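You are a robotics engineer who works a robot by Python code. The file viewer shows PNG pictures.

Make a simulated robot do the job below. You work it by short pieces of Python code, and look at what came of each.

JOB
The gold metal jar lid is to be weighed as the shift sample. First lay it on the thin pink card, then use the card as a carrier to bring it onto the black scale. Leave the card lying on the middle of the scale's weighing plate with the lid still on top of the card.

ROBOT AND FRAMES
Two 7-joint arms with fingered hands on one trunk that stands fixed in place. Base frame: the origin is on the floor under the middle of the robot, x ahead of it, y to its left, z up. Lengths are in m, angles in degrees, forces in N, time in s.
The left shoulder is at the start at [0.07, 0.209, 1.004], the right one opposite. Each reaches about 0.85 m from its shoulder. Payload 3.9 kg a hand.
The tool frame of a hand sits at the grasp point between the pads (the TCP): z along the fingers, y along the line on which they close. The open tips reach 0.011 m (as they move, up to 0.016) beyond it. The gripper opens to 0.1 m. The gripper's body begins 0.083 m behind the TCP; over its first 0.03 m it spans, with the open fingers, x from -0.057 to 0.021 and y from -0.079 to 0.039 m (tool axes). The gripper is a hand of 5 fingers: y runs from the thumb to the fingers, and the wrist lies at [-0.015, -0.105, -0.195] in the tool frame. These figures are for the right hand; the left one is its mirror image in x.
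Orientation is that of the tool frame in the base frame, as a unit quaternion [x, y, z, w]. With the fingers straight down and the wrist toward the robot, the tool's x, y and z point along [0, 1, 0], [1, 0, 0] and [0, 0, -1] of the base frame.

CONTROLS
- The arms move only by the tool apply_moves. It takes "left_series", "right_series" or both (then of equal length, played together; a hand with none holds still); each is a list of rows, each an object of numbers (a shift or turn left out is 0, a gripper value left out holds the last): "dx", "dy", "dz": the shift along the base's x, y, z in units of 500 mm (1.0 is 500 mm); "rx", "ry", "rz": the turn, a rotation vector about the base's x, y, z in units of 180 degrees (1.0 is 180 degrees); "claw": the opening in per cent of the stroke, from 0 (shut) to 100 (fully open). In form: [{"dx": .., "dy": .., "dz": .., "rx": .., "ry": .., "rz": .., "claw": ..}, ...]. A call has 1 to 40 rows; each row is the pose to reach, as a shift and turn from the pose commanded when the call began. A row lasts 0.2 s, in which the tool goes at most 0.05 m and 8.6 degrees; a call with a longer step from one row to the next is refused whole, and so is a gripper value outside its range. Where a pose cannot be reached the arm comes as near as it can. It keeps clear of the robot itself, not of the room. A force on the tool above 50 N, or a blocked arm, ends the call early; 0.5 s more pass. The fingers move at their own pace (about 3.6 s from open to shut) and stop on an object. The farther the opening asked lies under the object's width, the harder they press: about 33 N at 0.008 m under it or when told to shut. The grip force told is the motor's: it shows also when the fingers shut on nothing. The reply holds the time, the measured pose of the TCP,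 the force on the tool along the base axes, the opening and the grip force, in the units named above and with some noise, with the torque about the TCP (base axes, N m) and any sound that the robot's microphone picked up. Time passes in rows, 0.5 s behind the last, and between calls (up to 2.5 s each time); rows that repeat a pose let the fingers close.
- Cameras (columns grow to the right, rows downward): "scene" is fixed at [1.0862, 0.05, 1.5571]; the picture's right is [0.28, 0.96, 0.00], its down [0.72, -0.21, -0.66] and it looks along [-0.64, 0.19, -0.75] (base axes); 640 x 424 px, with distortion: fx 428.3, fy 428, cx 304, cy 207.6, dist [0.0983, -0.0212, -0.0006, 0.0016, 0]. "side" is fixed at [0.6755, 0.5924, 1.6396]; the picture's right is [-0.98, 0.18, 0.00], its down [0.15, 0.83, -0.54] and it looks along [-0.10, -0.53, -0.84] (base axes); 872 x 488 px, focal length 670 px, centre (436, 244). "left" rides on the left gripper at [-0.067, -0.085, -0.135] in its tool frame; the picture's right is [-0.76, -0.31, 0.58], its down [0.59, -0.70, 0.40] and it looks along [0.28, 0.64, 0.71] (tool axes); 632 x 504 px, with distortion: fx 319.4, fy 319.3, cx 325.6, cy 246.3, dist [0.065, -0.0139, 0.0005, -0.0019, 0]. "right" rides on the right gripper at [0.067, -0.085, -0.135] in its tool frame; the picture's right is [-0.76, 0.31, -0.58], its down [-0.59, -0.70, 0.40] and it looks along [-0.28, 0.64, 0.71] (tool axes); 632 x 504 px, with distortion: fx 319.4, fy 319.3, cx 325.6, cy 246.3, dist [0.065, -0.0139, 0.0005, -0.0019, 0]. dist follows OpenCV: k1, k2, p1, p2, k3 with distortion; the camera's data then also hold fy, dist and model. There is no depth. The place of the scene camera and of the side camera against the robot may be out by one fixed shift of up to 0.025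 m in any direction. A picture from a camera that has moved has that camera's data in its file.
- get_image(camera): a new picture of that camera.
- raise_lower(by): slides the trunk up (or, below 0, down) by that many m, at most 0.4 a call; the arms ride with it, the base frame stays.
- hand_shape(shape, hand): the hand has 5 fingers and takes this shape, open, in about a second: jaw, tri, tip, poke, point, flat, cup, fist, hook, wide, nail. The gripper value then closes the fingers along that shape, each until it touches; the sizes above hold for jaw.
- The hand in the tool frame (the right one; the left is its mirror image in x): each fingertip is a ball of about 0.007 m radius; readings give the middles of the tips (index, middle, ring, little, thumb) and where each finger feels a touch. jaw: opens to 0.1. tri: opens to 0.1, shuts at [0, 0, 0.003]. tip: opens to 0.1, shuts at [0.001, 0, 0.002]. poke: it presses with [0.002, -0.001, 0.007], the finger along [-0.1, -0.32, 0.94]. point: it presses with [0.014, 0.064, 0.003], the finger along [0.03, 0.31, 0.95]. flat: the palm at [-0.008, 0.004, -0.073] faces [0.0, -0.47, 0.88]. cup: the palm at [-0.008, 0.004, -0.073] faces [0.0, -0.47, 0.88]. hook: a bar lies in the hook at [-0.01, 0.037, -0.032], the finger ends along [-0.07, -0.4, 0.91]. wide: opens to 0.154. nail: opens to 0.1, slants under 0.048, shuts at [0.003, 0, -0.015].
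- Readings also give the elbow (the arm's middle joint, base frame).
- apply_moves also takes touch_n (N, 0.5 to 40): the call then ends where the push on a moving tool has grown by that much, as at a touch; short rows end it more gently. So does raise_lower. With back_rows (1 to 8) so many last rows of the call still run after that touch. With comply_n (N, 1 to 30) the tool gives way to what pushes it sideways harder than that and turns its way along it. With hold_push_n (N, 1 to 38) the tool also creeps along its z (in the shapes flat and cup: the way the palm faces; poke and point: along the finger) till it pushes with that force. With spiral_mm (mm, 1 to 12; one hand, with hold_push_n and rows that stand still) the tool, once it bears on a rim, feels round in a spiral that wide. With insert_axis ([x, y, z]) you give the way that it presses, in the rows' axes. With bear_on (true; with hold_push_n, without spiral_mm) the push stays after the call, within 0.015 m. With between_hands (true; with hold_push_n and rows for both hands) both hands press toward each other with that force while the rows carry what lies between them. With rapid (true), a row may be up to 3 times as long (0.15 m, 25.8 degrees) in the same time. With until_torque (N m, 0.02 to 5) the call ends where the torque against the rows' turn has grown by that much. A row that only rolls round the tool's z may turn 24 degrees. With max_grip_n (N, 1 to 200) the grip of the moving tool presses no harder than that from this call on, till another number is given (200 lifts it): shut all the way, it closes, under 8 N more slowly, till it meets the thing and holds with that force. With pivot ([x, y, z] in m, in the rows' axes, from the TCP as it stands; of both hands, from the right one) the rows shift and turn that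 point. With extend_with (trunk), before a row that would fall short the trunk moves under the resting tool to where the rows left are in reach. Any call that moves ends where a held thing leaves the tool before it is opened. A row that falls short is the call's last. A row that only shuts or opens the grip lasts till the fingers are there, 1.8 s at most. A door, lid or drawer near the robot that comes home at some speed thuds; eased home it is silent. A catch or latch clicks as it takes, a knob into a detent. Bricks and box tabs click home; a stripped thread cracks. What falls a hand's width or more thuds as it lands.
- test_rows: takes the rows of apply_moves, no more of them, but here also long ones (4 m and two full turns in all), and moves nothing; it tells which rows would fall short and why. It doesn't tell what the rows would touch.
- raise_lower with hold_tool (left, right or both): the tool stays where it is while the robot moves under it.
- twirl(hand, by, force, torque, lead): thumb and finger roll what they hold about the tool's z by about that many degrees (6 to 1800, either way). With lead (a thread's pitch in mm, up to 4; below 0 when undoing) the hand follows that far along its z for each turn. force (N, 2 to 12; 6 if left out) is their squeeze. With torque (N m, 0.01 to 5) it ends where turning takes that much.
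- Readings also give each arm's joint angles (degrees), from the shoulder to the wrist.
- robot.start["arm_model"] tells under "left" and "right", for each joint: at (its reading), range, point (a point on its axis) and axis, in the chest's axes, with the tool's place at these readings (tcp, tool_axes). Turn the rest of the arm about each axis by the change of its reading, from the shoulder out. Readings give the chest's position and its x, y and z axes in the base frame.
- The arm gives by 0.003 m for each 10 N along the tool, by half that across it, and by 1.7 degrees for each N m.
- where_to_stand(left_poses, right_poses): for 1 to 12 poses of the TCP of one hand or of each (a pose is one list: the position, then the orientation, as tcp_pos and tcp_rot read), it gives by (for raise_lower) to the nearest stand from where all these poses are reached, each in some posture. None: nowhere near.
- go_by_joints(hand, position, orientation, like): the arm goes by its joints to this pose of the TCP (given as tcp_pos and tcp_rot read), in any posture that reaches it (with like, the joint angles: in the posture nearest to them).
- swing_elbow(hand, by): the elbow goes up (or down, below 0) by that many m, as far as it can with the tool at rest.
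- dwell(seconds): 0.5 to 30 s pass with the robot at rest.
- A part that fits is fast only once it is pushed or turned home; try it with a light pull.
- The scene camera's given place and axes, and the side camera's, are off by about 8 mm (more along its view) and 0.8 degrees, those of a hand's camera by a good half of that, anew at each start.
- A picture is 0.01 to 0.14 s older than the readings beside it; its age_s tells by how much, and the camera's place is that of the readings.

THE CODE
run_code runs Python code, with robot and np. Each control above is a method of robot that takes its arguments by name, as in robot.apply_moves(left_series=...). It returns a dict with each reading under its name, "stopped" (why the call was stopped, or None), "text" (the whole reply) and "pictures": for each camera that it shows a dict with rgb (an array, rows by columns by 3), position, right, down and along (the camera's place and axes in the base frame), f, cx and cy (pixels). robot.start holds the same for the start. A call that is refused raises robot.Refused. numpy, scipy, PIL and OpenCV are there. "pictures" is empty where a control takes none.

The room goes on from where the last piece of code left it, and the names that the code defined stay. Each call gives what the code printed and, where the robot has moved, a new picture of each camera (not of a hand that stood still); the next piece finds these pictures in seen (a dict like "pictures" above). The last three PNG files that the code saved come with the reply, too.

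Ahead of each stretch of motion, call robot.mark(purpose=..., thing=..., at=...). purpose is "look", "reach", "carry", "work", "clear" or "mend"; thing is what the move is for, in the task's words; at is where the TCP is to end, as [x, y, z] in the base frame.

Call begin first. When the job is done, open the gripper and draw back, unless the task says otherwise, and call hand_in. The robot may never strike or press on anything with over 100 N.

Request:
begin()

```text
The code runs in /workdir/runs/start0.
clock: 0.0
left_tcp_pos: [0.4555, 0.3979, 1.1644]
left_tcp_rot: [0.571, 0.821, 0.001, 0.0]
left_wrist_force: [-0.8, 0.3, -0.4]
left_torque: [0.03, -0.04, -0.03]
left_grip_width: 0.0999
left_gripper_force: 0.1
left_shape: jaw
left_fingertips: [[-0.0057, 0.0547, 0.0002], [0.011, 0.0571, 0.0034], [0.0285, 0.0582, -0.0001], [0.0432, 0.0542, -0.0213], [0.0, -0.0577, 0.0032]]
left_joint angles: [169.6, 66.2, 54.6, 90.6, -41.5, -124.3, 78.1]
left_elbow: [0.113, 0.4609, 1.1384]
right_tcp_pos: [0.6017, -0.0003, 1.0801]
right_tcp_rot: [0.572, 0.82, 0.0, 0.001]
right_wrist_force: [-1.0, -0.3, -0.2]
right_torque: [0.02, -0.02, -0.01]
right_grip_width: 0.0999
right_gripper_force: 0.1
right_shape: jaw
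right_fingertips: [[0.0067, 0.0552, 0.0007], [-0.0114, 0.0563, 0.0041], [-0.028, 0.0568, -0.0001], [-0.0433, 0.0526, -0.0204], [0.0001, -0.0579, 0.0035]]
right_joint angles: [135.3, 20.1, 69.3, 72.9, 90.1, 80.0, -172.5]
right_elbow: [0.2742, -0.284, 1.1965]
trunk travel left (down, up): [-0.646, 0.194]
chest position: [-0.0003, -0.0016, 1.004]
chest axes: [[1.0, 0.0, 0.0], [0.0, 1.0, 0.0], [0.0, 0.0, 1.0]]
at 0 s; pictures: scene, right, left, side
```

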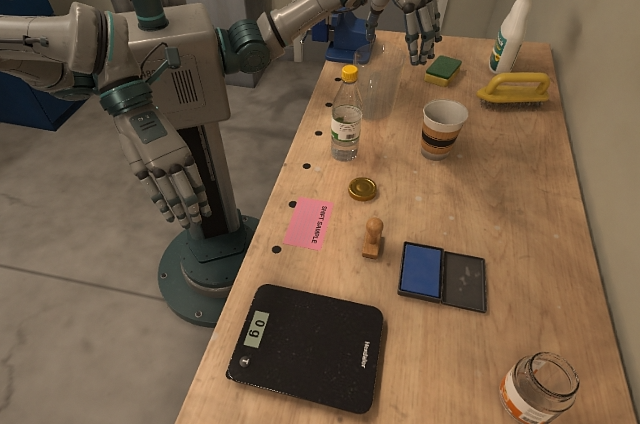

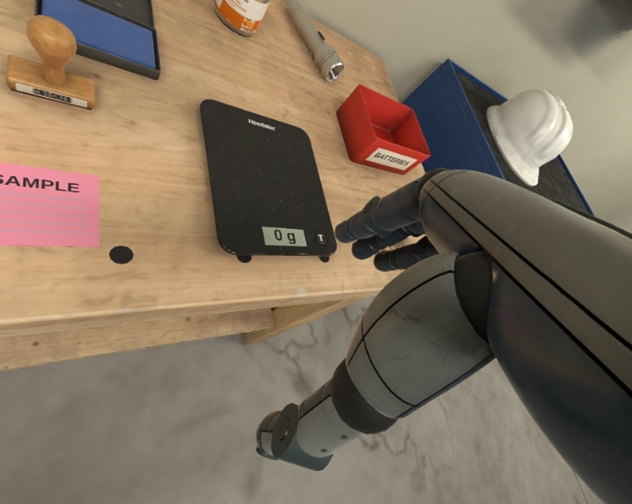

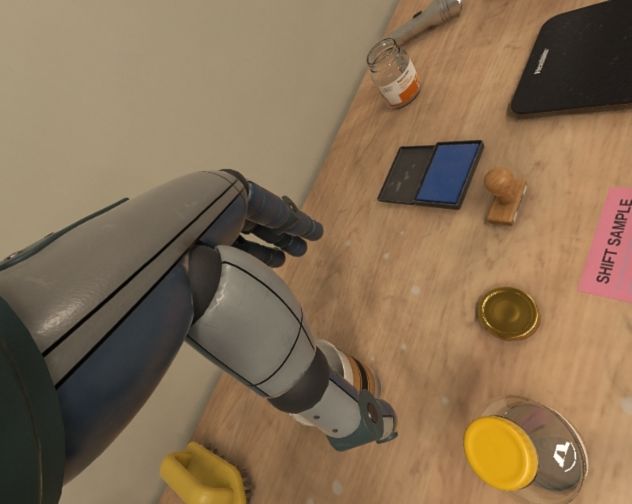

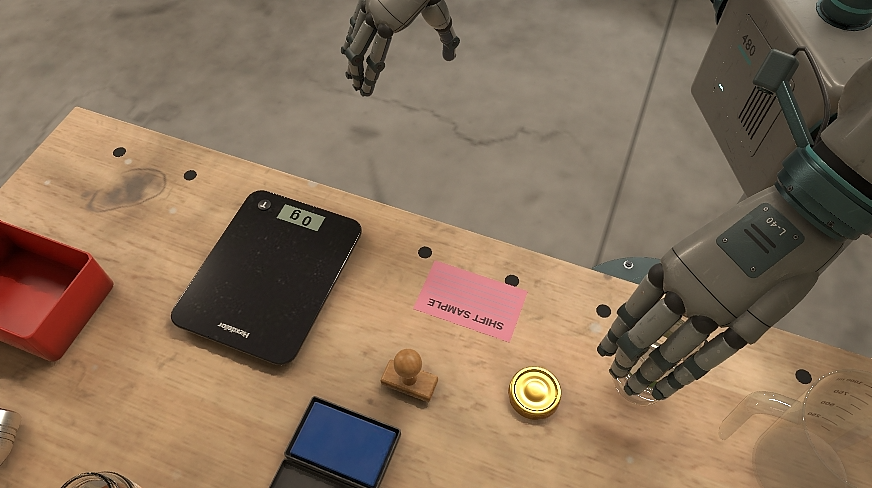

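```python
import cv2, json
from PIL import Image
S=robot.start
print(S.keys())
for k,p in S['pictures'].items():
    print(k,{a:(b if a!='rgb' else b.shape) for a,b in p.items()})
    Image.fromarray(p['rgb']).save(f'start_{k}.png')
print(json.dumps(S['arm_model']))
print(S['text'])
print([m for m in dir(robot) if not m.startswith('_')])
```

```text
dict_keys(['stopped', 'text', 'clock', 'left_tcp_pos', 'left_tcp_rot', 'left_wrist_force', 'left_torque', 'left_grip_width', 'left_gripper_force', 'left_shape', 'left_fingertips', 'left_joint angles', 'left_elbow', 'right_tcp_pos', 'right_tcp_rot', 'right_wrist_force', 'right_torque', 'right_grip_width', 'right_gripper_force', 'right_shape', 'right_fingertips', 'right_joint angles', 'right_elbow', 'trunk travel left (down, up)', 'chest position', 'chest axes', 'pictures', 'arm_model'])
scene {'position': array([1.0862, 0.05  , 1.5571]), 'right': array([0.2824, 0.9593, 0.    ]), 'down': array([ 0.7167, -0.211 , -0.6647]), 'along': array([-0.6376,  0.1877, -0.7471]), 'f': 428.3, 'cx': 304.0, 'cy': 207.6, 'fy': 428.0, 'dist': array([ 0.0983, -0.0212, -0.0006,  0.0016,  0.    ]), 'model': 'radial', 'age_s': 0.027, 'rgb': (424, 640, 3)}
right {'position': array([0.4998, 0.0325, 1.2153]), 'right': array([ 0.5492, -0.6035,  0.5781]), 'down': array([-0.4545, -0.7962, -0.3992]), 'along': array([ 0.7013, -0.0436, -0.7115]), 'f': 319.4, 'cx': 325.6, 'cy': 246.3, 'fy': 319.3, 'dist': array([ 0.065 , -0.0139,  0.0005, -0.0019,  0.    ]), 'model': 'radial', 'age_s': 0.018, 'rgb': (504, 632, 3)}
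left {'position': array([0.3992, 0.3059, 1.2996]), 'right': array([-0.0246, -0.8162, -0.5772]), 'down': array([-0.8629,  0.3089, -0.3999]), 'along': array([ 0.5046,  0.4883, -0.712 ]), 'f': 319.4, 'cx': 325.6, 'cy': 246.3, 'fy': 319.3, 'dist': array([ 0.065 , -0.0139,  0.0005, -0.0019,  0.    ]), 'model': 'radial', 'age_s': 0.04, 'rgb': (504, 632, 3)}
side {'position': array([0.6755, 0.5924, 1.6396]), 'right': array([-0.9839,  0.1786,  0.    ]), 'down': array([ 0.1503,  0.8281, -0.5401]), 'along': array([-0.0964, -0.5314, -0.8416]), 'f': 670.4, 'cx': 436.0, 'cy': 244.0, 'age_s': 0.019, 'rgb': (488, 872, 3)}
{"left": {"at": [169.6, 66.18, 54.58, 90.59, -41.53, -124.25, 78.14], "range": [[-66.0, 170.0], [-23.0, 147.0], [-147.0, 147.0], [2.0, 144.0], [-164.0, 164.0], [-164.0, 164.0], [-172.0, 172.0]], "point": [[0.07, 0.1395, 0.0], [0.07, 0.2087, 0.0], [0.0763, 0.2878, 0.0343], [0.1119, 0.4625, 0.1331], [0.1902, 0.4531, 0.2124], [0.3514, 0.3755, 0.3555], [0.3825, 0.387, 0.3115]], "axis": [[0.0, -1.0, 0.0], [-0.9836, 0.0, 0.1806], [-0.0729, -0.9148, -0.3973], [0.7058, 0.2341, -0.6686], [-0.7039, 0.3386, -0.6244], [-0.8557, -0.5056, -0.1106], [-0.5646, -0.2085, 0.7986]], "slides": [false, false, false, false, false, false, false], "tcp": [0.4553, 0.3979, 0.1605], "tool_axes": [[-0.3464, 0.9381, 0.0001], [0.9381, 0.3464, 0.0001], [0.0, 0.0001, -1.0]]}, "right": {"at": [135.28, 20.14, 69.29, 72.89, 90.07, 80.03, -172.46], "range": [[-66.0, 170.0], [-23.0, 147.0], [-147.0, 147.0], [2.0, 144.0], [-164.0, 164.0], [-164.0, 164.0], [-172.0, 172.0]], "point": [[0.07, -0.1395, 0.0], [0.07, -0.2088, 0.0], [0.1271, -0.2385, 0.0577], [0.2745, -0.2819, 0.1916], [0.3593, -0.2198, 0.2298], [0.5084, -0.0507, 0.2704], [0.5394, -0.0392, 0.2265]], "axis": [[0.0, -1.0, 0.0], [0.7106, 0.0, -0.7036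], [0.6606, -0.3444, 0.6671], [-0.579, 0.3319, 0.7447], [0.651, 0.7381, 0.1772], [-0.1, 0.8782, -0.4678], [0.5647, 0.2085, -0.7986]], "slides": [false, false, false, false, false, false, false], "tcp": [0.6019, -0.0002, 0.0755], "tool_axes": [[-0.3462, 0.9382, 0.0001], [0.9381, 0.3462, 0.0001], [0.0001, 0.0001, -1.0]]}}
clock: 0.0
left_tcp_pos: [0.4555, 0.3979, 1.1644]
left_tcp_rot: [0.571, 0.821, 0.001, 0.0]
left_wrist_force: [-0.8, 0.3, -0.4]
left_torque: [0.03, -0.04, -0.03]
left_grip_width: 0.0999
left_gripper_force: 0.1
left_shape: jaw
left_fingertips: [[-0.0057, 0.0547, 0.0002], [0.011, 0.0571, 0.0034], [0.0285, 0.0582, -0.0001], [0.0432, 0.0542, -0.0213], [0.0, -0.0577, 0.0032]]
left_joint angles: [169.6, 66.2, 54.6, 90.6, -41.5, -124.3, 78.1]
left_elbow: [0.113, 0.4609, 1.1384]
right_tcp_pos: [0.6017, -0.0003, 1.0801]
right_tcp_rot: [0.572, 0.82, 0.0, 0.001]
right_wrist_force: [-1.0, -0.3, -0.2]
right_torque: [0.02, -0.02, -0.01]
right_grip_width: 0.0999
right_gripper_force: 0.1
right_shape: jaw
right_fingertips: [[0.0067, 0.0552, 0.0007], [-0.0114, 0.0563, 0.0041], [-0.028, 0.0568, -0.0001], [-0.0433, 0.0526, -0.0204], [0.0001, -0.0579, 0.0035]]
right_joint angles: [135.3, 20.1, 69.3, 72.9, 90.1, 80.0, -172.5]
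right_elbow: [0.2742, -0.284, 1.1965]
trunk travel left (down, up): [-0.646, 0.194]
chest position: [-0.0003, -0.0016, 1.004]
chest axes: [[1.0, 0.0, 0.0], [0.0, 1.0, 0.0], [0.0, 0.0, 1.0]]
['Refused', 'start']
at 0 s; pictures: start_right.png, start_left.png, start_side.png
```

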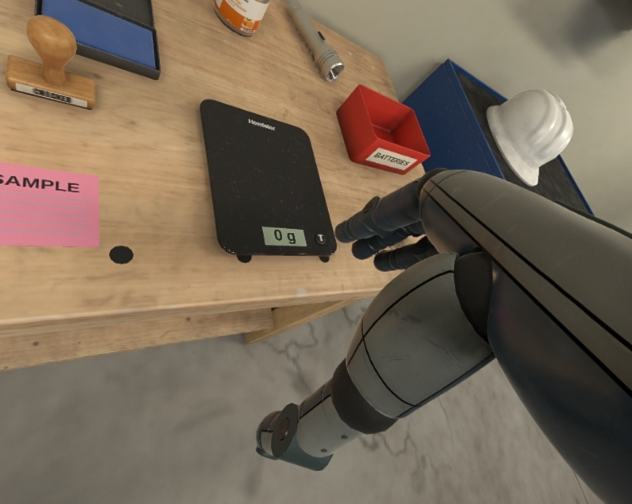

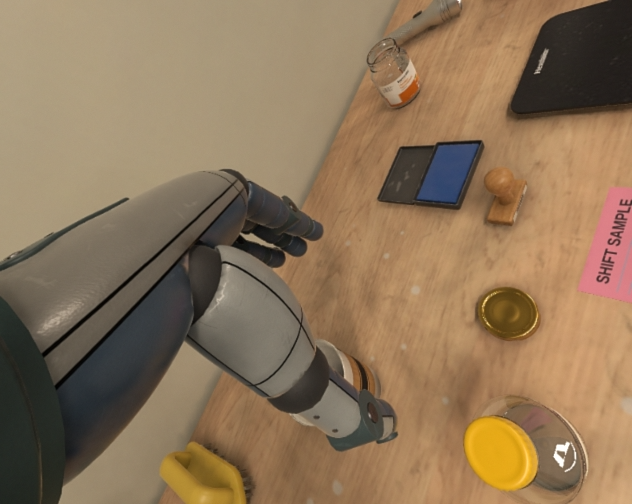

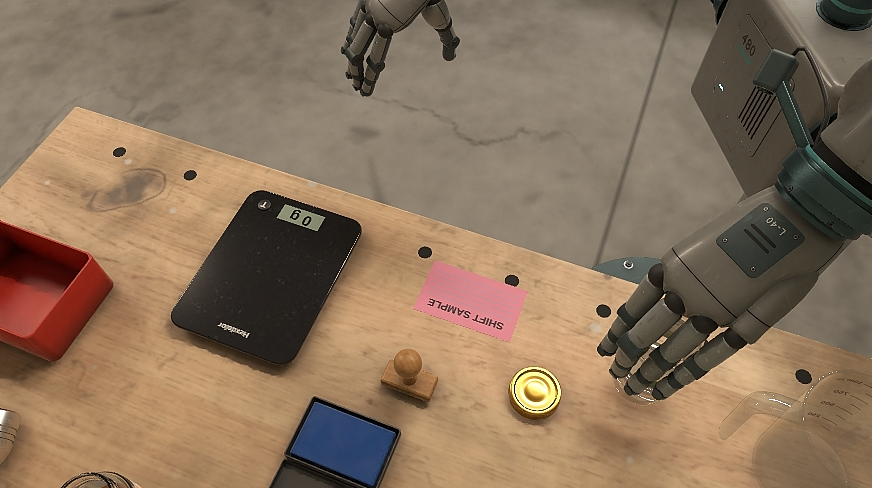

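```python
from scipy.spatial.transform import Rotation as Rot
P0=S['pictures']
def crop(p,box,scale,name,grid=10):
    im=p['rgb'] if isinstance(p,dict) else p
    x0,y0,x1,y1=box
    c=cv2.resize(im[y0:y1,x0:x1],None,fx=scale,fy=scale,interpolation=cv2.INTER_CUBIC)
    c=np.ascontiguousarray(c)
    if grid:
        for x in range((x0//grid+1)*grid,x1,grid):
            X=int((x-x0+0.5)*scale)
            cv2.line(c,(X,0),(X,6),(0,255,255),1)
            if x%(2*grid)==0: cv2.putText(c,str(x),(X-12,18),cv2.FONT_HERSHEY_SIMPLEX,0.4,(0,255,255),1)
        for y in range((y0//grid+1)*grid,y1,grid):
            Y=int((y-y0+0.5)*scale)
            cv2.line(c,(0,Y),(6,Y),(0,255,255),1)
            if y%(2*grid)==0: cv2.putText(c,str(y),(8,Y+4),cv2.FONT_HERSHEY_SIMPLEX,0.4,(0,255,255),1)
    Image.fromarray(c).save(name)
def Kd(p):
    K=np.array([[p['f'],0,p['cx']],[0,p.get('fy',p['f']),p['cy']],[0,0,1.]])
    return K,np.array(p.get('dist',np.zeros(5)),float)
def Rm(p): return np.array([p['right'],p['down'],p['along']]).T
def ray(p,uv):
    K,d=Kd(p)
    n=cv2.undistortPoints(np.array([[uv]],float),K,d)[0,0]
    v=Rm(p)@np.array([n[0],n[1],1]); return np.array(p['position']),v/np.linalg.norm(v)
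def onz(p,uv,z):
    o,v=ray(p,uv); return o+v*(z-o[2])/v[2]
def proj(p,X):
    K,d=Kd(p)
    Xc=(np.atleast_2d(X)-p['position'])@Rm(p)
    return cv2.projectPoints(Xc.reshape(-1,1,3),np.zeros(3),np.zeros(3),K,d)[0].reshape(-1,2)
def tri(obs):
    A=np.zeros((3,3));b=np.zeros(3)
    rs=[ray(p,uv) for p,uv in obs]
    for o,v in rs:
        M=np.eye(3)-np.outer(v,v);A+=M;b+=M@o
    X=np.linalg.solve(A,b)
    return X,[round(float(np.linalg.norm(np.cross(X-o,v))),4) for o,v in rs]
np.set_printoptions(precision=4,suppress=True)
crop(P0['side'],(380,220,630,440),4,'a.png')
crop(P0['scene'],(220,140,420,300),5,'b.png')
crop(P0['left'],(440,150,632,360),5,'c.png')
```

```text
at 0 s; pictures: a.png, b.png, c.png
```

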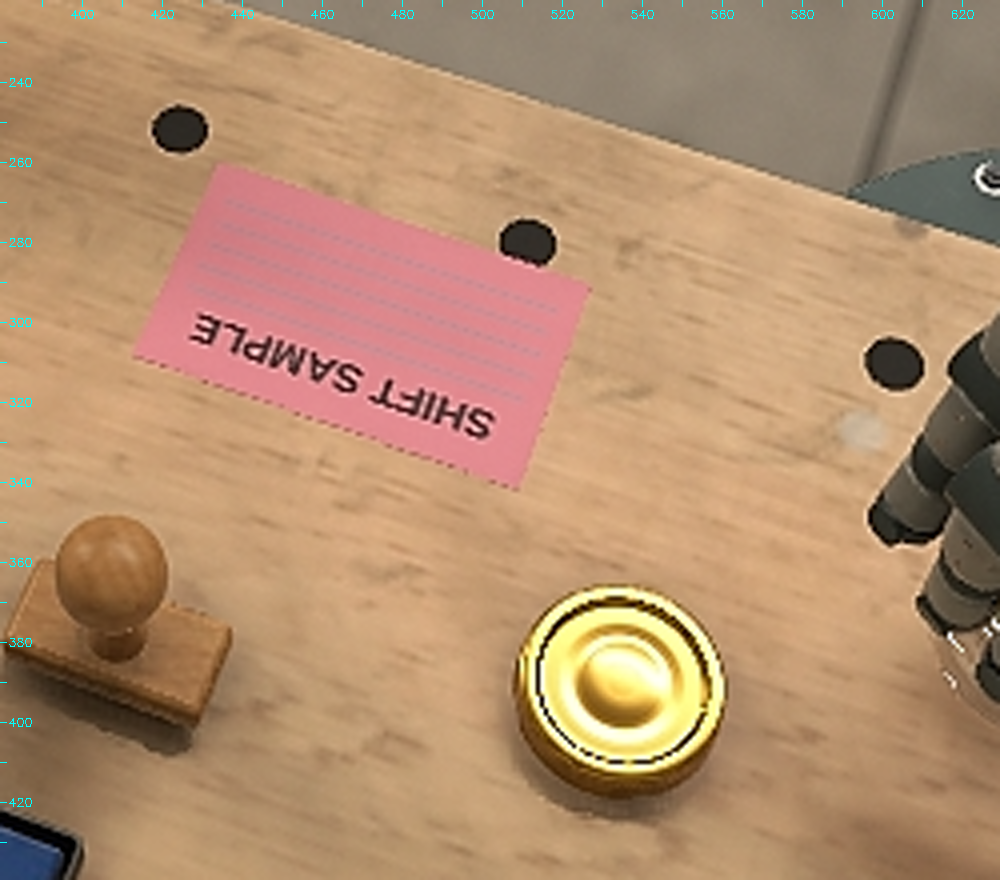

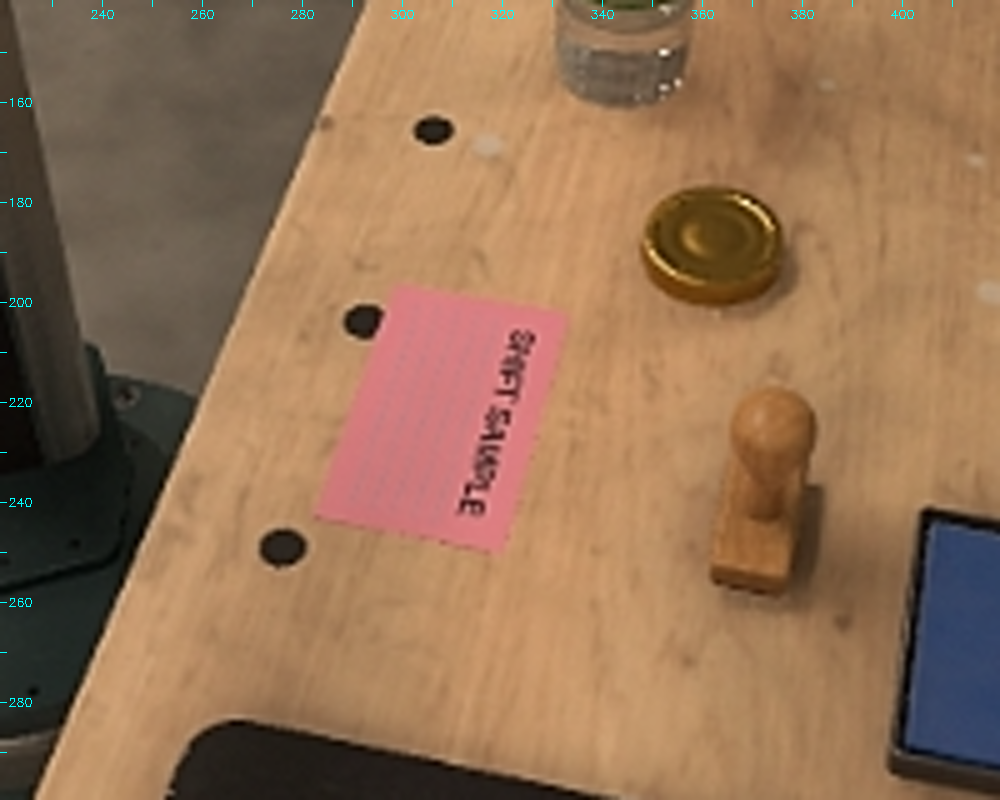

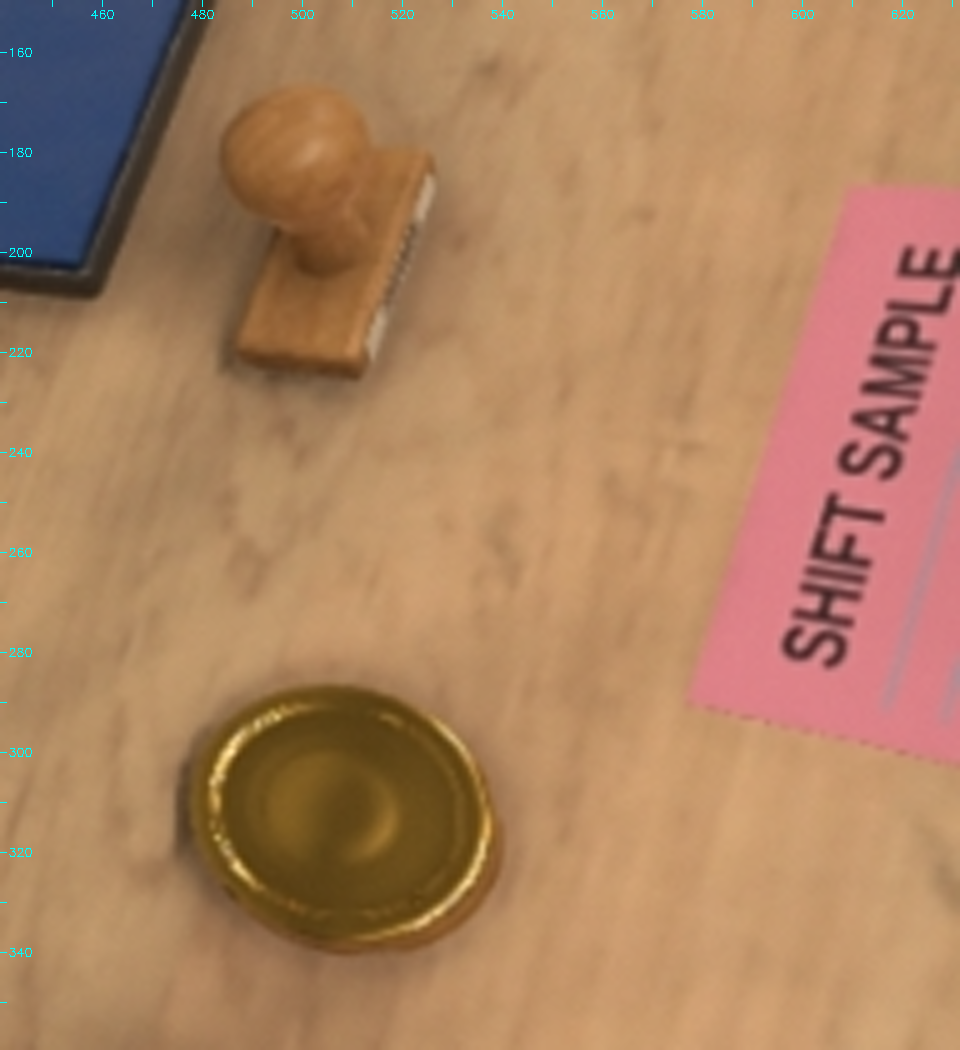

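```python
crop(P0['right'],(0,60,360,340),3,'a.png')
crop(P0['scene'],(200,230,500,424),4,'b.png')
crop(P0['side'],(150,170,420,488),3,'c.png')
```

```text
at 0 s; pictures: a.png, b.png, c.png
```

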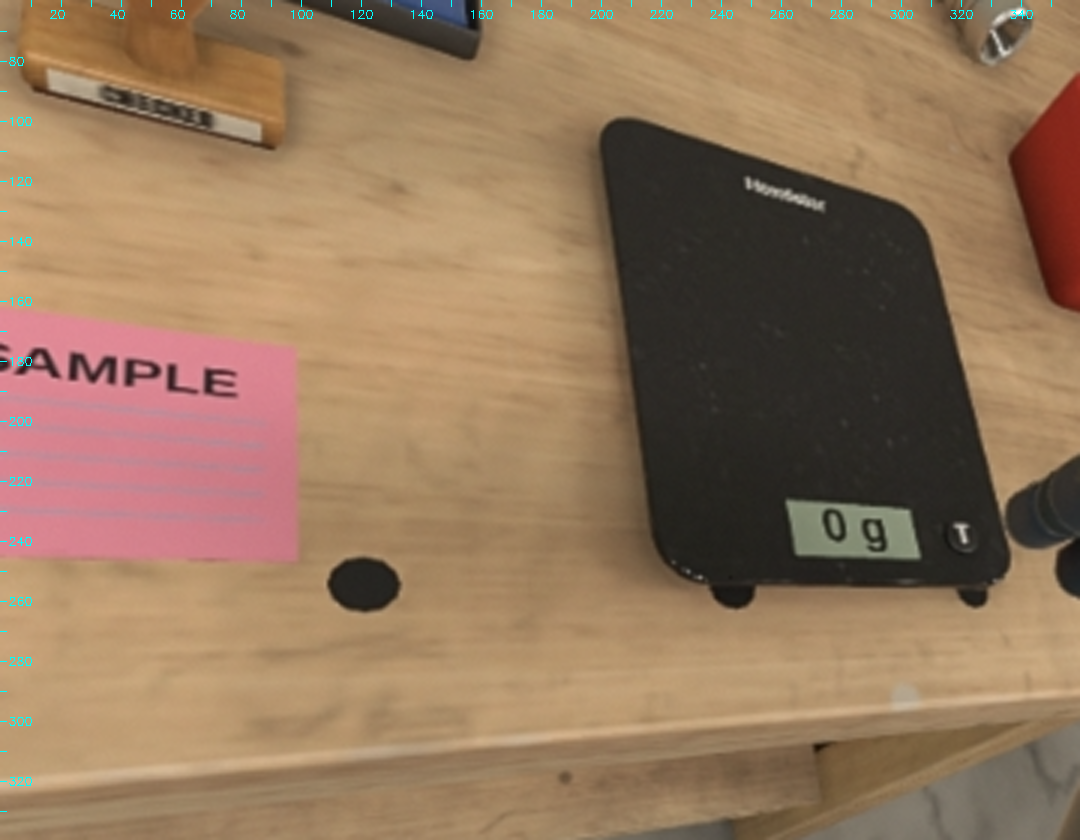

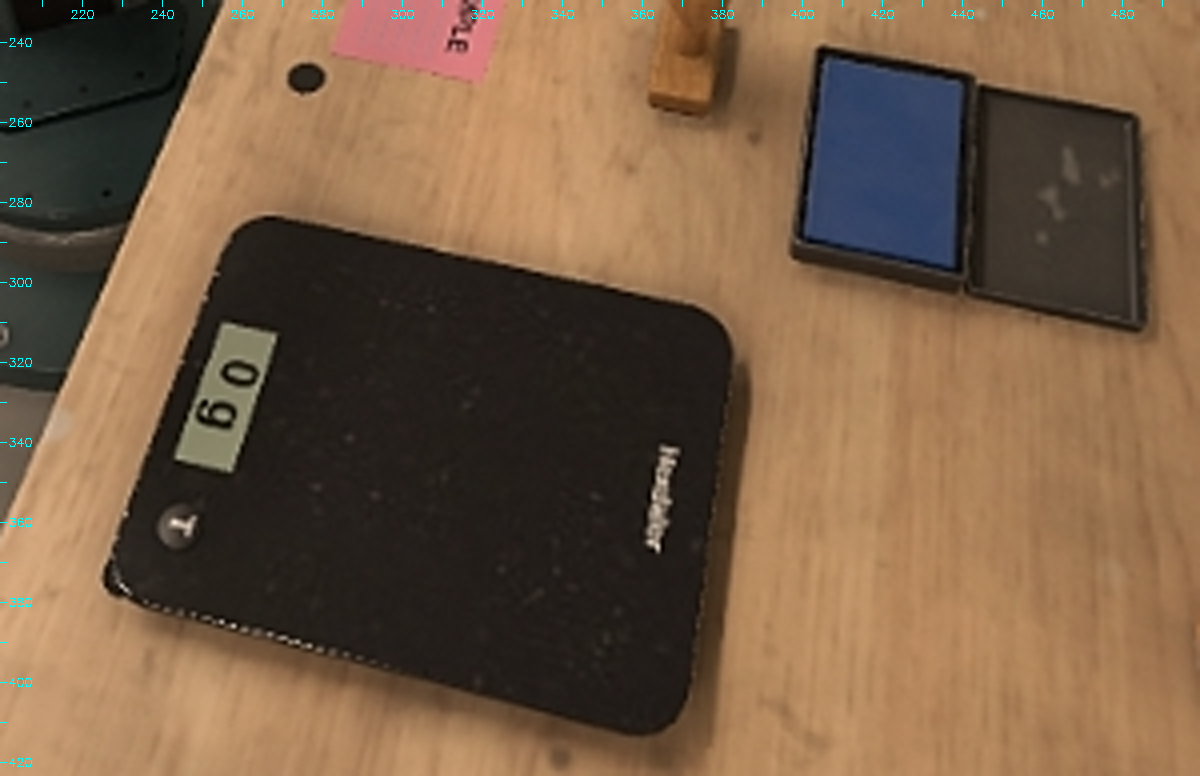

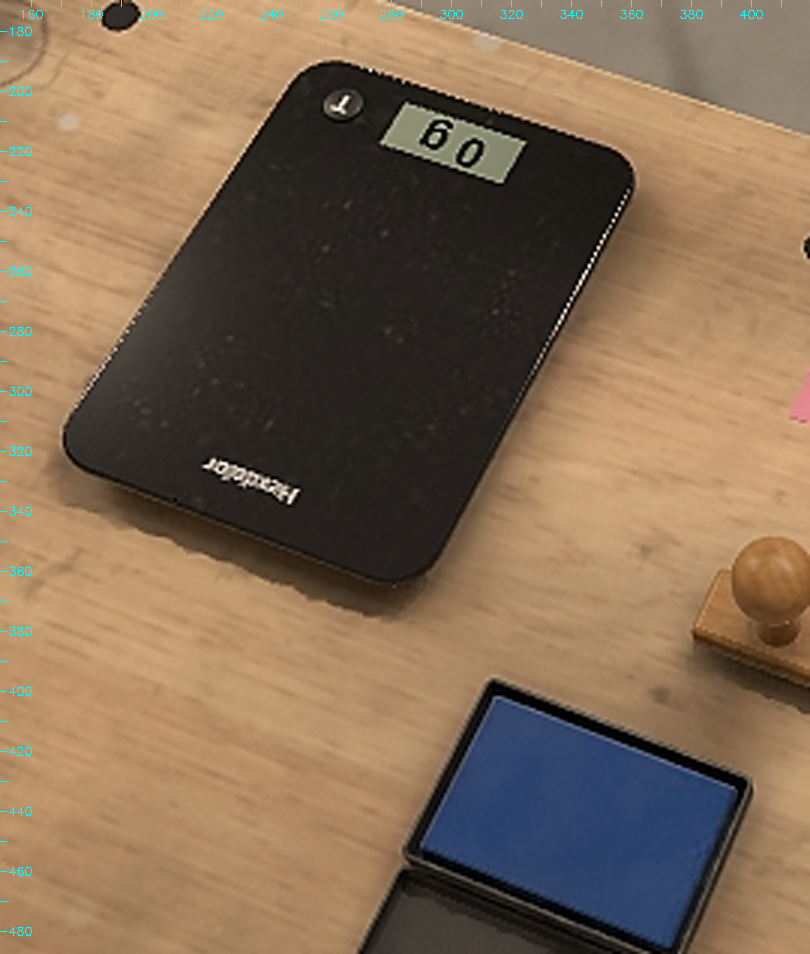

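```python
from scipy.optimize import least_squares
obs={
'A':{'side':(434.25,260.0),'scene':(282.3,242.7),'right':(98.8,246.8)},
'B':{'side':(527.5,291.25),'scene':(298.7,196.1)},
'C':{'side':(509,342),'scene':(333.5,201.7),'left':(576.7,290.3)},
'D':{'side':(412.5,308.5),'scene':(320.1,250.5),'left':(609.1,186.5),'right':(98.5,175.5)},
'h1':{'side':(424.5,251.75),'scene':(275.9,249.1),'right':(120.8,254.2)},
'h2':{'side':(511.5,280.25),'scene':(292.3,203.9)},
'h3':{'side':(603,310.25),'scene':(306.1,165.5)},
'lid':{'side':(535,389.5),'scene':(361.9,186.7),'left':(507.9,311.9)},
'ball':{'side':(407.25,362.25),'scene':(374.1,225.3),'left':(498.5,180.5)},
'dTL':{'right':(261.5,225.8),'scene':(269,312.75),'side':(317.2,230.8)},
'dTR':{'right':(303.5,228.8),'scene':(258,347.75),'side':(276.2,217.2)},
'dBR':{'right':(306.5,246.2),'scene':(243,344.5),'side':(284.5,203.2)},
'dBL':{'right':(264.5,244.8),'scene':(254.75,309.75),'side':(325.2,216.5)},
'T':{'right':(320.2,237.5),'scene':(244.7,360.5),'side':(263.8,204.2)},
'logo':{'right':(261.2,124),'scene':(365,354.2),'side':(233.5,329.5),'left':(541.5,61)},
}
for k,o in obs.items(): print(k,*tri([(P0[c],uv) for c,uv in o.items()]))
def adj(p,d):
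    q=dict(p); R=Rot.from_rotvec(d[3:]).as_matrix()@Rm(p)
    q['position']=p['position']+d[:3]; q['right'],q['down'],q['along']=R.T
    return q
cams=['scene','side','left','right']; names=list(obs)
X0=np.array([tri([(P0[c],uv) for c,uv in obs[k].items()])[0] for k in names])
flat=['A','B','C','D','h1','h2','h3']; top=['dTL','dTR','dBR','dBL','logo']
def res(v):
    d=v[:24].reshape(4,6); sh=v[24:27]; zt,zs=v[27:29]; X=v[29:].reshape(-1,3); r=[]
    Q={c:adj(P0[c],d[i]+(np.r_[sh,0,0,0] if i<2 else 0)) for i,c in enumerate(cams)}
    for j,k in enumerate(names):
        for c,uv in obs[k].items(): r+=list((proj(Q[c],X[j])[0]-uv)/0.5)
        if k in flat: r.append((X[j,2]-zt)/0.0005)
        if k in top: r.append((X[j,2]-zs)/0.0005)
    for i in range(4):
        s=1 if i<2 else 0.55
        r+=list(d[i,:3]/(0.006*s))+list(d[i,3:]/np.radians(0.55*s))
    r+=list(sh/0.012)
    return np.array(r)
sol=least_squares(res,np.r_[np.zeros(27),0.88,0.9,X0.ravel()])
v=sol.x; print(sol.cost); print(v[:24].reshape(4,6),v[24:29])
XX=dict(zip(names,v[29:].reshape(-1,3)))
for k in XX: print(k,XX[k])
cov=np.linalg.inv(sol.jac.T@sol.jac); print(np.sqrt(np.diag(cov))[27:35])
dC={c:v[6*i:6*i+6]+(np.r_[v[24:27],0,0,0] if i<2 else 0) for i,c in enumerate(cams)}
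Q0={c:adj(P0[c],dC[c]) for c in cams}
def tips(r,h):
    return np.array(r[h+'_tcp_pos'])+Rot.from_quat(r[h+'_tcp_rot']).apply(np.array(r[h+'_fingertips']))
def overlay(p,pts,box,scale,name,rad=3):
    crop(p,box,scale,name); c=np.array(Image.open(name))
    for uv in proj(p,np.array(pts)):
        cv2.circle(c,(int((uv[0]-box[0]+.5)*scale),int((uv[1]-box[1]+.5)*scale)),rad,(0,255,0),1)
    Image.fromarray(c).save(name)
overlay(Q0['side'],tips(S,'right'),(320,0,480,120),6,'a.png')
overlay(Q0['side'],tips(S,'left'),(580,260,800,420),5,'b.png')
overlay(Q0['scene'],tips(S,'right'),(120,140,240,250),7,'c.png')
```

```text
A [0.5952 0.1455 0.8917] [0.0018, 0.0056, 0.0047]
B [0.4898 0.2141 0.8982] [0.0002, 0.0002]
C [0.5258 0.2768 0.8969] [0.0031, 0.0027, 0.0035]
D [0.6334 0.2098 0.8898] [0.0028, 0.0063, 0.0027, 0.0043]
h1 [0.6055 0.1307 0.8911] [0.002, 0.0049, 0.0041]
h2 [0.5061 0.1951 0.8975] [0.0004, 0.0004]
h3 [0.4043 0.2563 0.8983] [0.0008, 0.0008]
lid [0.5129 0.3429 0.9085] [0.0033, 0.0039, 0.005]
ball [0.6507 0.3059 0.9536] [0.0047, 0.0051, 0.0058]
dTL [0.74   0.0856 0.9086] [0.0045, 0.0058, 0.0027]
dTR [0.7922 0.0547 0.9085] [0.0051, 0.0069, 0.003]
dBR [0.7795 0.0335 0.9074] [0.0049, 0.0067, 0.0038]
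dBL [0.7274 0.0644 0.9079] [0.0043, 0.0056, 0.0031]
T [0.8065 0.0316 0.9098] [0.0048, 0.0064, 0.0035]
logo [0.8492 0.2091 0.9061] [0.0035, 0.0088, 0.0042, 0.0062]
11.029012982804769
[[-0.0001 -0.0013 -0.0003 -0.0129 -0.0042 -0.0149]
 [-0.0009  0.0002 -0.0018  0.0024 -0.0049  0.0015]
 [-0.0012 -0.0005  0.0035  0.0006 -0.0001  0.0025]
 [ 0.0015  0.0009 -0.0029 -0.0024  0.0036  0.0007]] [-0.0043 -0.0047 -0.0084  0.8825  0.9006]
A [0.5958 0.1428 0.8825]
B [0.488  0.2092 0.8824]
C [0.5273 0.2732 0.8827]
D [0.6354 0.2073 0.8825]
h1 [0.606  0.1282 0.8824]
h2 [0.5043 0.1901 0.8824]
h3 [0.4026 0.2522 0.8824]
lid [0.5141 0.3402 0.8941]
ball [0.6535 0.3025 0.9438]
dTL [0.7404 0.0823 0.9007]
dTR [0.7923 0.051  0.9008]
dBR [0.7796 0.03   0.9005]
dBL [0.7277 0.0612 0.9005]
T [0.8065 0.028  0.9028]
logo [0.8506 0.2058 0.9007]
[0.0047 0.0045 0.0029 0.0027 0.0047 0.0027 0.0028 0.0047]
at 0 s; pictures: a.png, b.png, c.png
```

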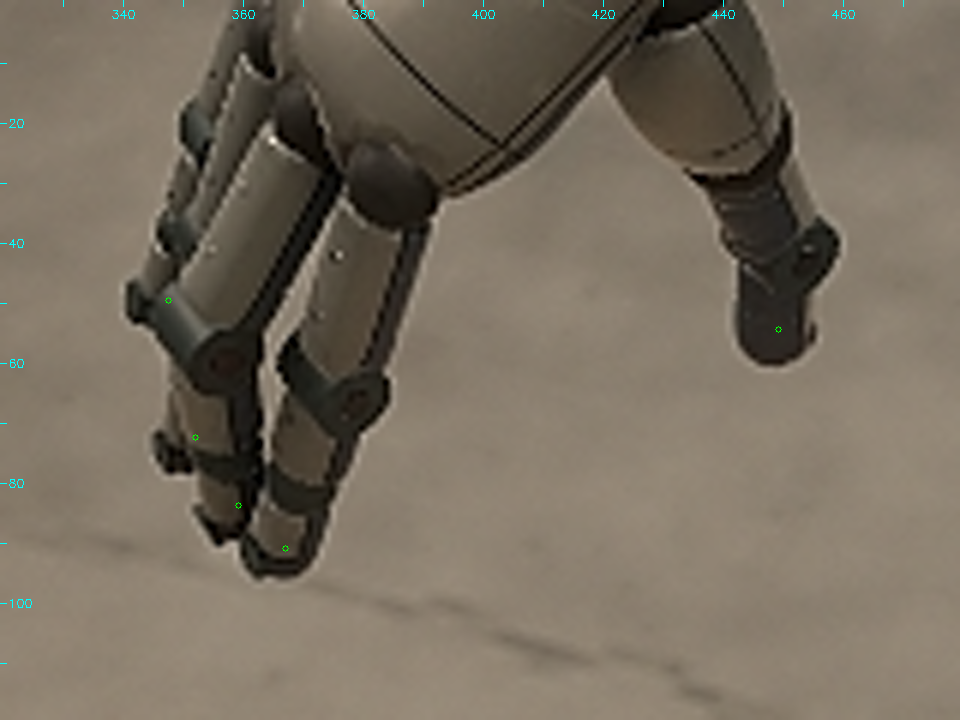

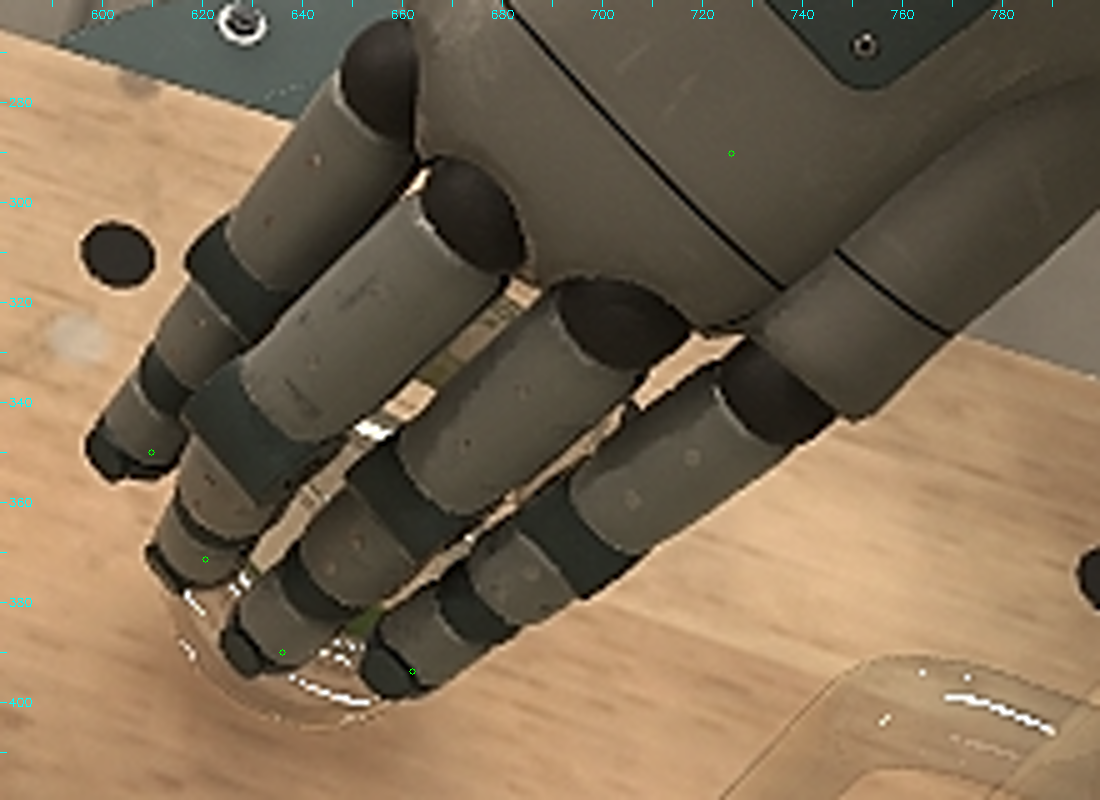

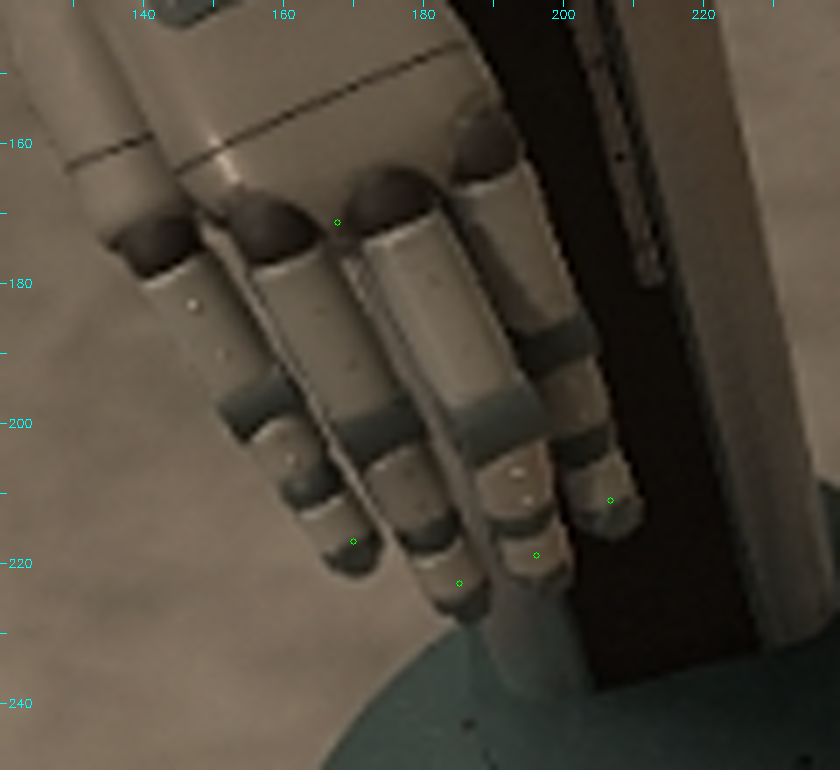

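```python
ZT=0.8825; ZS=0.9006
# edge points
e_side=[(380+260/4-.5,220+4/4-.5),(380+846/4-.5,220+197/4-.5),(380+995/4-.5,220+245/4-.5),(150+400/3-.5,170+5/3-.5),(76,107)]
e_scene=[(220+362/5-.5,140+5/5-.5),(220+196/5-.5,140+398/5-.5),(220+35/5-.5,140+790/5-.5)]
e_right=[(0,60+785/3-.5),(1070/3-.5,60+692/3-.5)]
E=[onz(Q0['side'],u,ZT) for u in e_side]+[onz(Q0['scene'],u,ZT) for u in e_scene]
Er=[onz(Q0['right'],u,ZT) for u in e_right]
E=np.array(E); m=E.mean(0); U=np.linalg.svd(E-m)[2][0]; U=U if U[0]>0 else -U; U[2]=0
V=np.array([-U[1],U[0],0]); Z=np.array([0,0,1.])
cc=np.mean([XX[k] for k in 'ABCD'],0)
O=m+U*((cc-m)@U); O[2]=ZT
print(U,V,O,np.degrees(np.arctan2(V[1],V[0])))
B=np.array([U,V,Z]).T
tb=lambda X:(np.array(X)-O)@B
fb=lambda x:O+np.array(x)@B.T
print(tb(E),tb(Er))
for k in XX: print(k,tb(XX[k]))
def ortho(p,ur,vr,h,name,res=0.001,grid=0.05):
    us=np.arange(ur[0],ur[1],res); vs=np.arange(vr[1],vr[0],-res)
    uu,vv=np.meshgrid(us,vs); X=fb(np.c_[uu.ravel(),vv.ravel(),np.full(uu.size,h)])
    uv=proj(p,X).astype(np.float32).reshape(*uu.shape,2)
    im=cv2.remap(p['rgb'],uv[...,0],uv[...,1],cv2.INTER_CUBIC)
    ov=im.copy()
    for g in np.arange(np.ceil(ur[0]/grid)*grid,ur[1],grid):
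        x=int(round((g-ur[0])/res)); cv2.line(ov,(x,0),(x,im.shape[0]),(0,255,255),1); cv2.putText(im,f'{g:.2f}',(x+2,12),0,0.4,(0,255,255),1)
    for g in np.arange(np.ceil(vr[0]/grid)*grid,vr[1],grid):
        y=int(round((vr[1]-g)/res)); cv2.line(ov,(0,y),(im.shape[1],y),(0,255,255),1); cv2.putText(im,f'{g:.2f}',(2,y-2),0,0.4,(0,255,255),1)
    Image.fromarray(cv2.addWeighted(im,.75,ov,.25,0)).save(name)
ortho(Q0['scene'],(-0.55,0.45),(-0.1,0.6),0,'a.png')
ortho(Q0['side'],(-0.45,0.55),(-0.1,0.45),0,'b.png')
ortho(Q0['scene'],(0.1,0.4),(-0.02,0.3),ZS-ZT,'c.png',res=0.0004,grid=0.02)
print('shoulders',tb([0.07,0.209,1.004]),tb([0.07,-0.209,1.004]),tb(S['left_tcp_pos']),tb(S['right_tcp_pos']))
print('bottle cap',tb(tri([(Q0['scene'],(350,69)),(Q0['left'],(494,454))])[0]))
```

```text
[ 0.8551 -0.5185  0.    ] [0.5185 0.8551 0.    ] [0.5104 0.1236 0.8825] 58.7653451374097
[[ 0.0727 -0.0023  0.    ]
 [-0.1304  0.0011  0.    ]
 [-0.179   0.0015  0.    ]
 [ 0.3173 -0.      0.    ]
 [ 0.6713  0.0013  0.    ]
 [-0.2347  0.0005  0.    ]
 [ 0.0169 -0.0014  0.    ]
 [ 0.1989 -0.0008  0.    ]] [[ 0.0074  0.0009  0.    ]
 [ 0.3625 -0.0002  0.    ]]
A [ 0.0631  0.0608 -0.    ]
B [-0.0635  0.0617 -0.0001]
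C [-0.0631  0.1367  0.0002]
D [ 0.0635  0.1364 -0.    ]
h1 [ 0.0794  0.0536 -0.0001]
h2 [-0.0397  0.0538 -0.0001]
h3 [-0.1588  0.0541 -0.0001]
lid [-0.1091  0.1872  0.0116]
ball [0.0296 0.2272 0.0613]
dTL [0.2181 0.084  0.0182]
dTR [0.2787 0.0841 0.0183]
dBR [0.2787 0.0596 0.018 ]
dBL [0.2181 0.0594 0.018 ]
T [0.3028 0.0718 0.0203]
logo [0.2483 0.2468 0.0182]
shoulders [-0.4208 -0.1553  0.1215] [-0.2041 -0.5127  0.1215] [-0.1892  0.2061  0.2819] [ 0.1423 -0.0586  0.1976]
bottle cap [-0.2199  0.1291  0.213 ]
at 0 s; pictures: a.png, b.png, c.png
```

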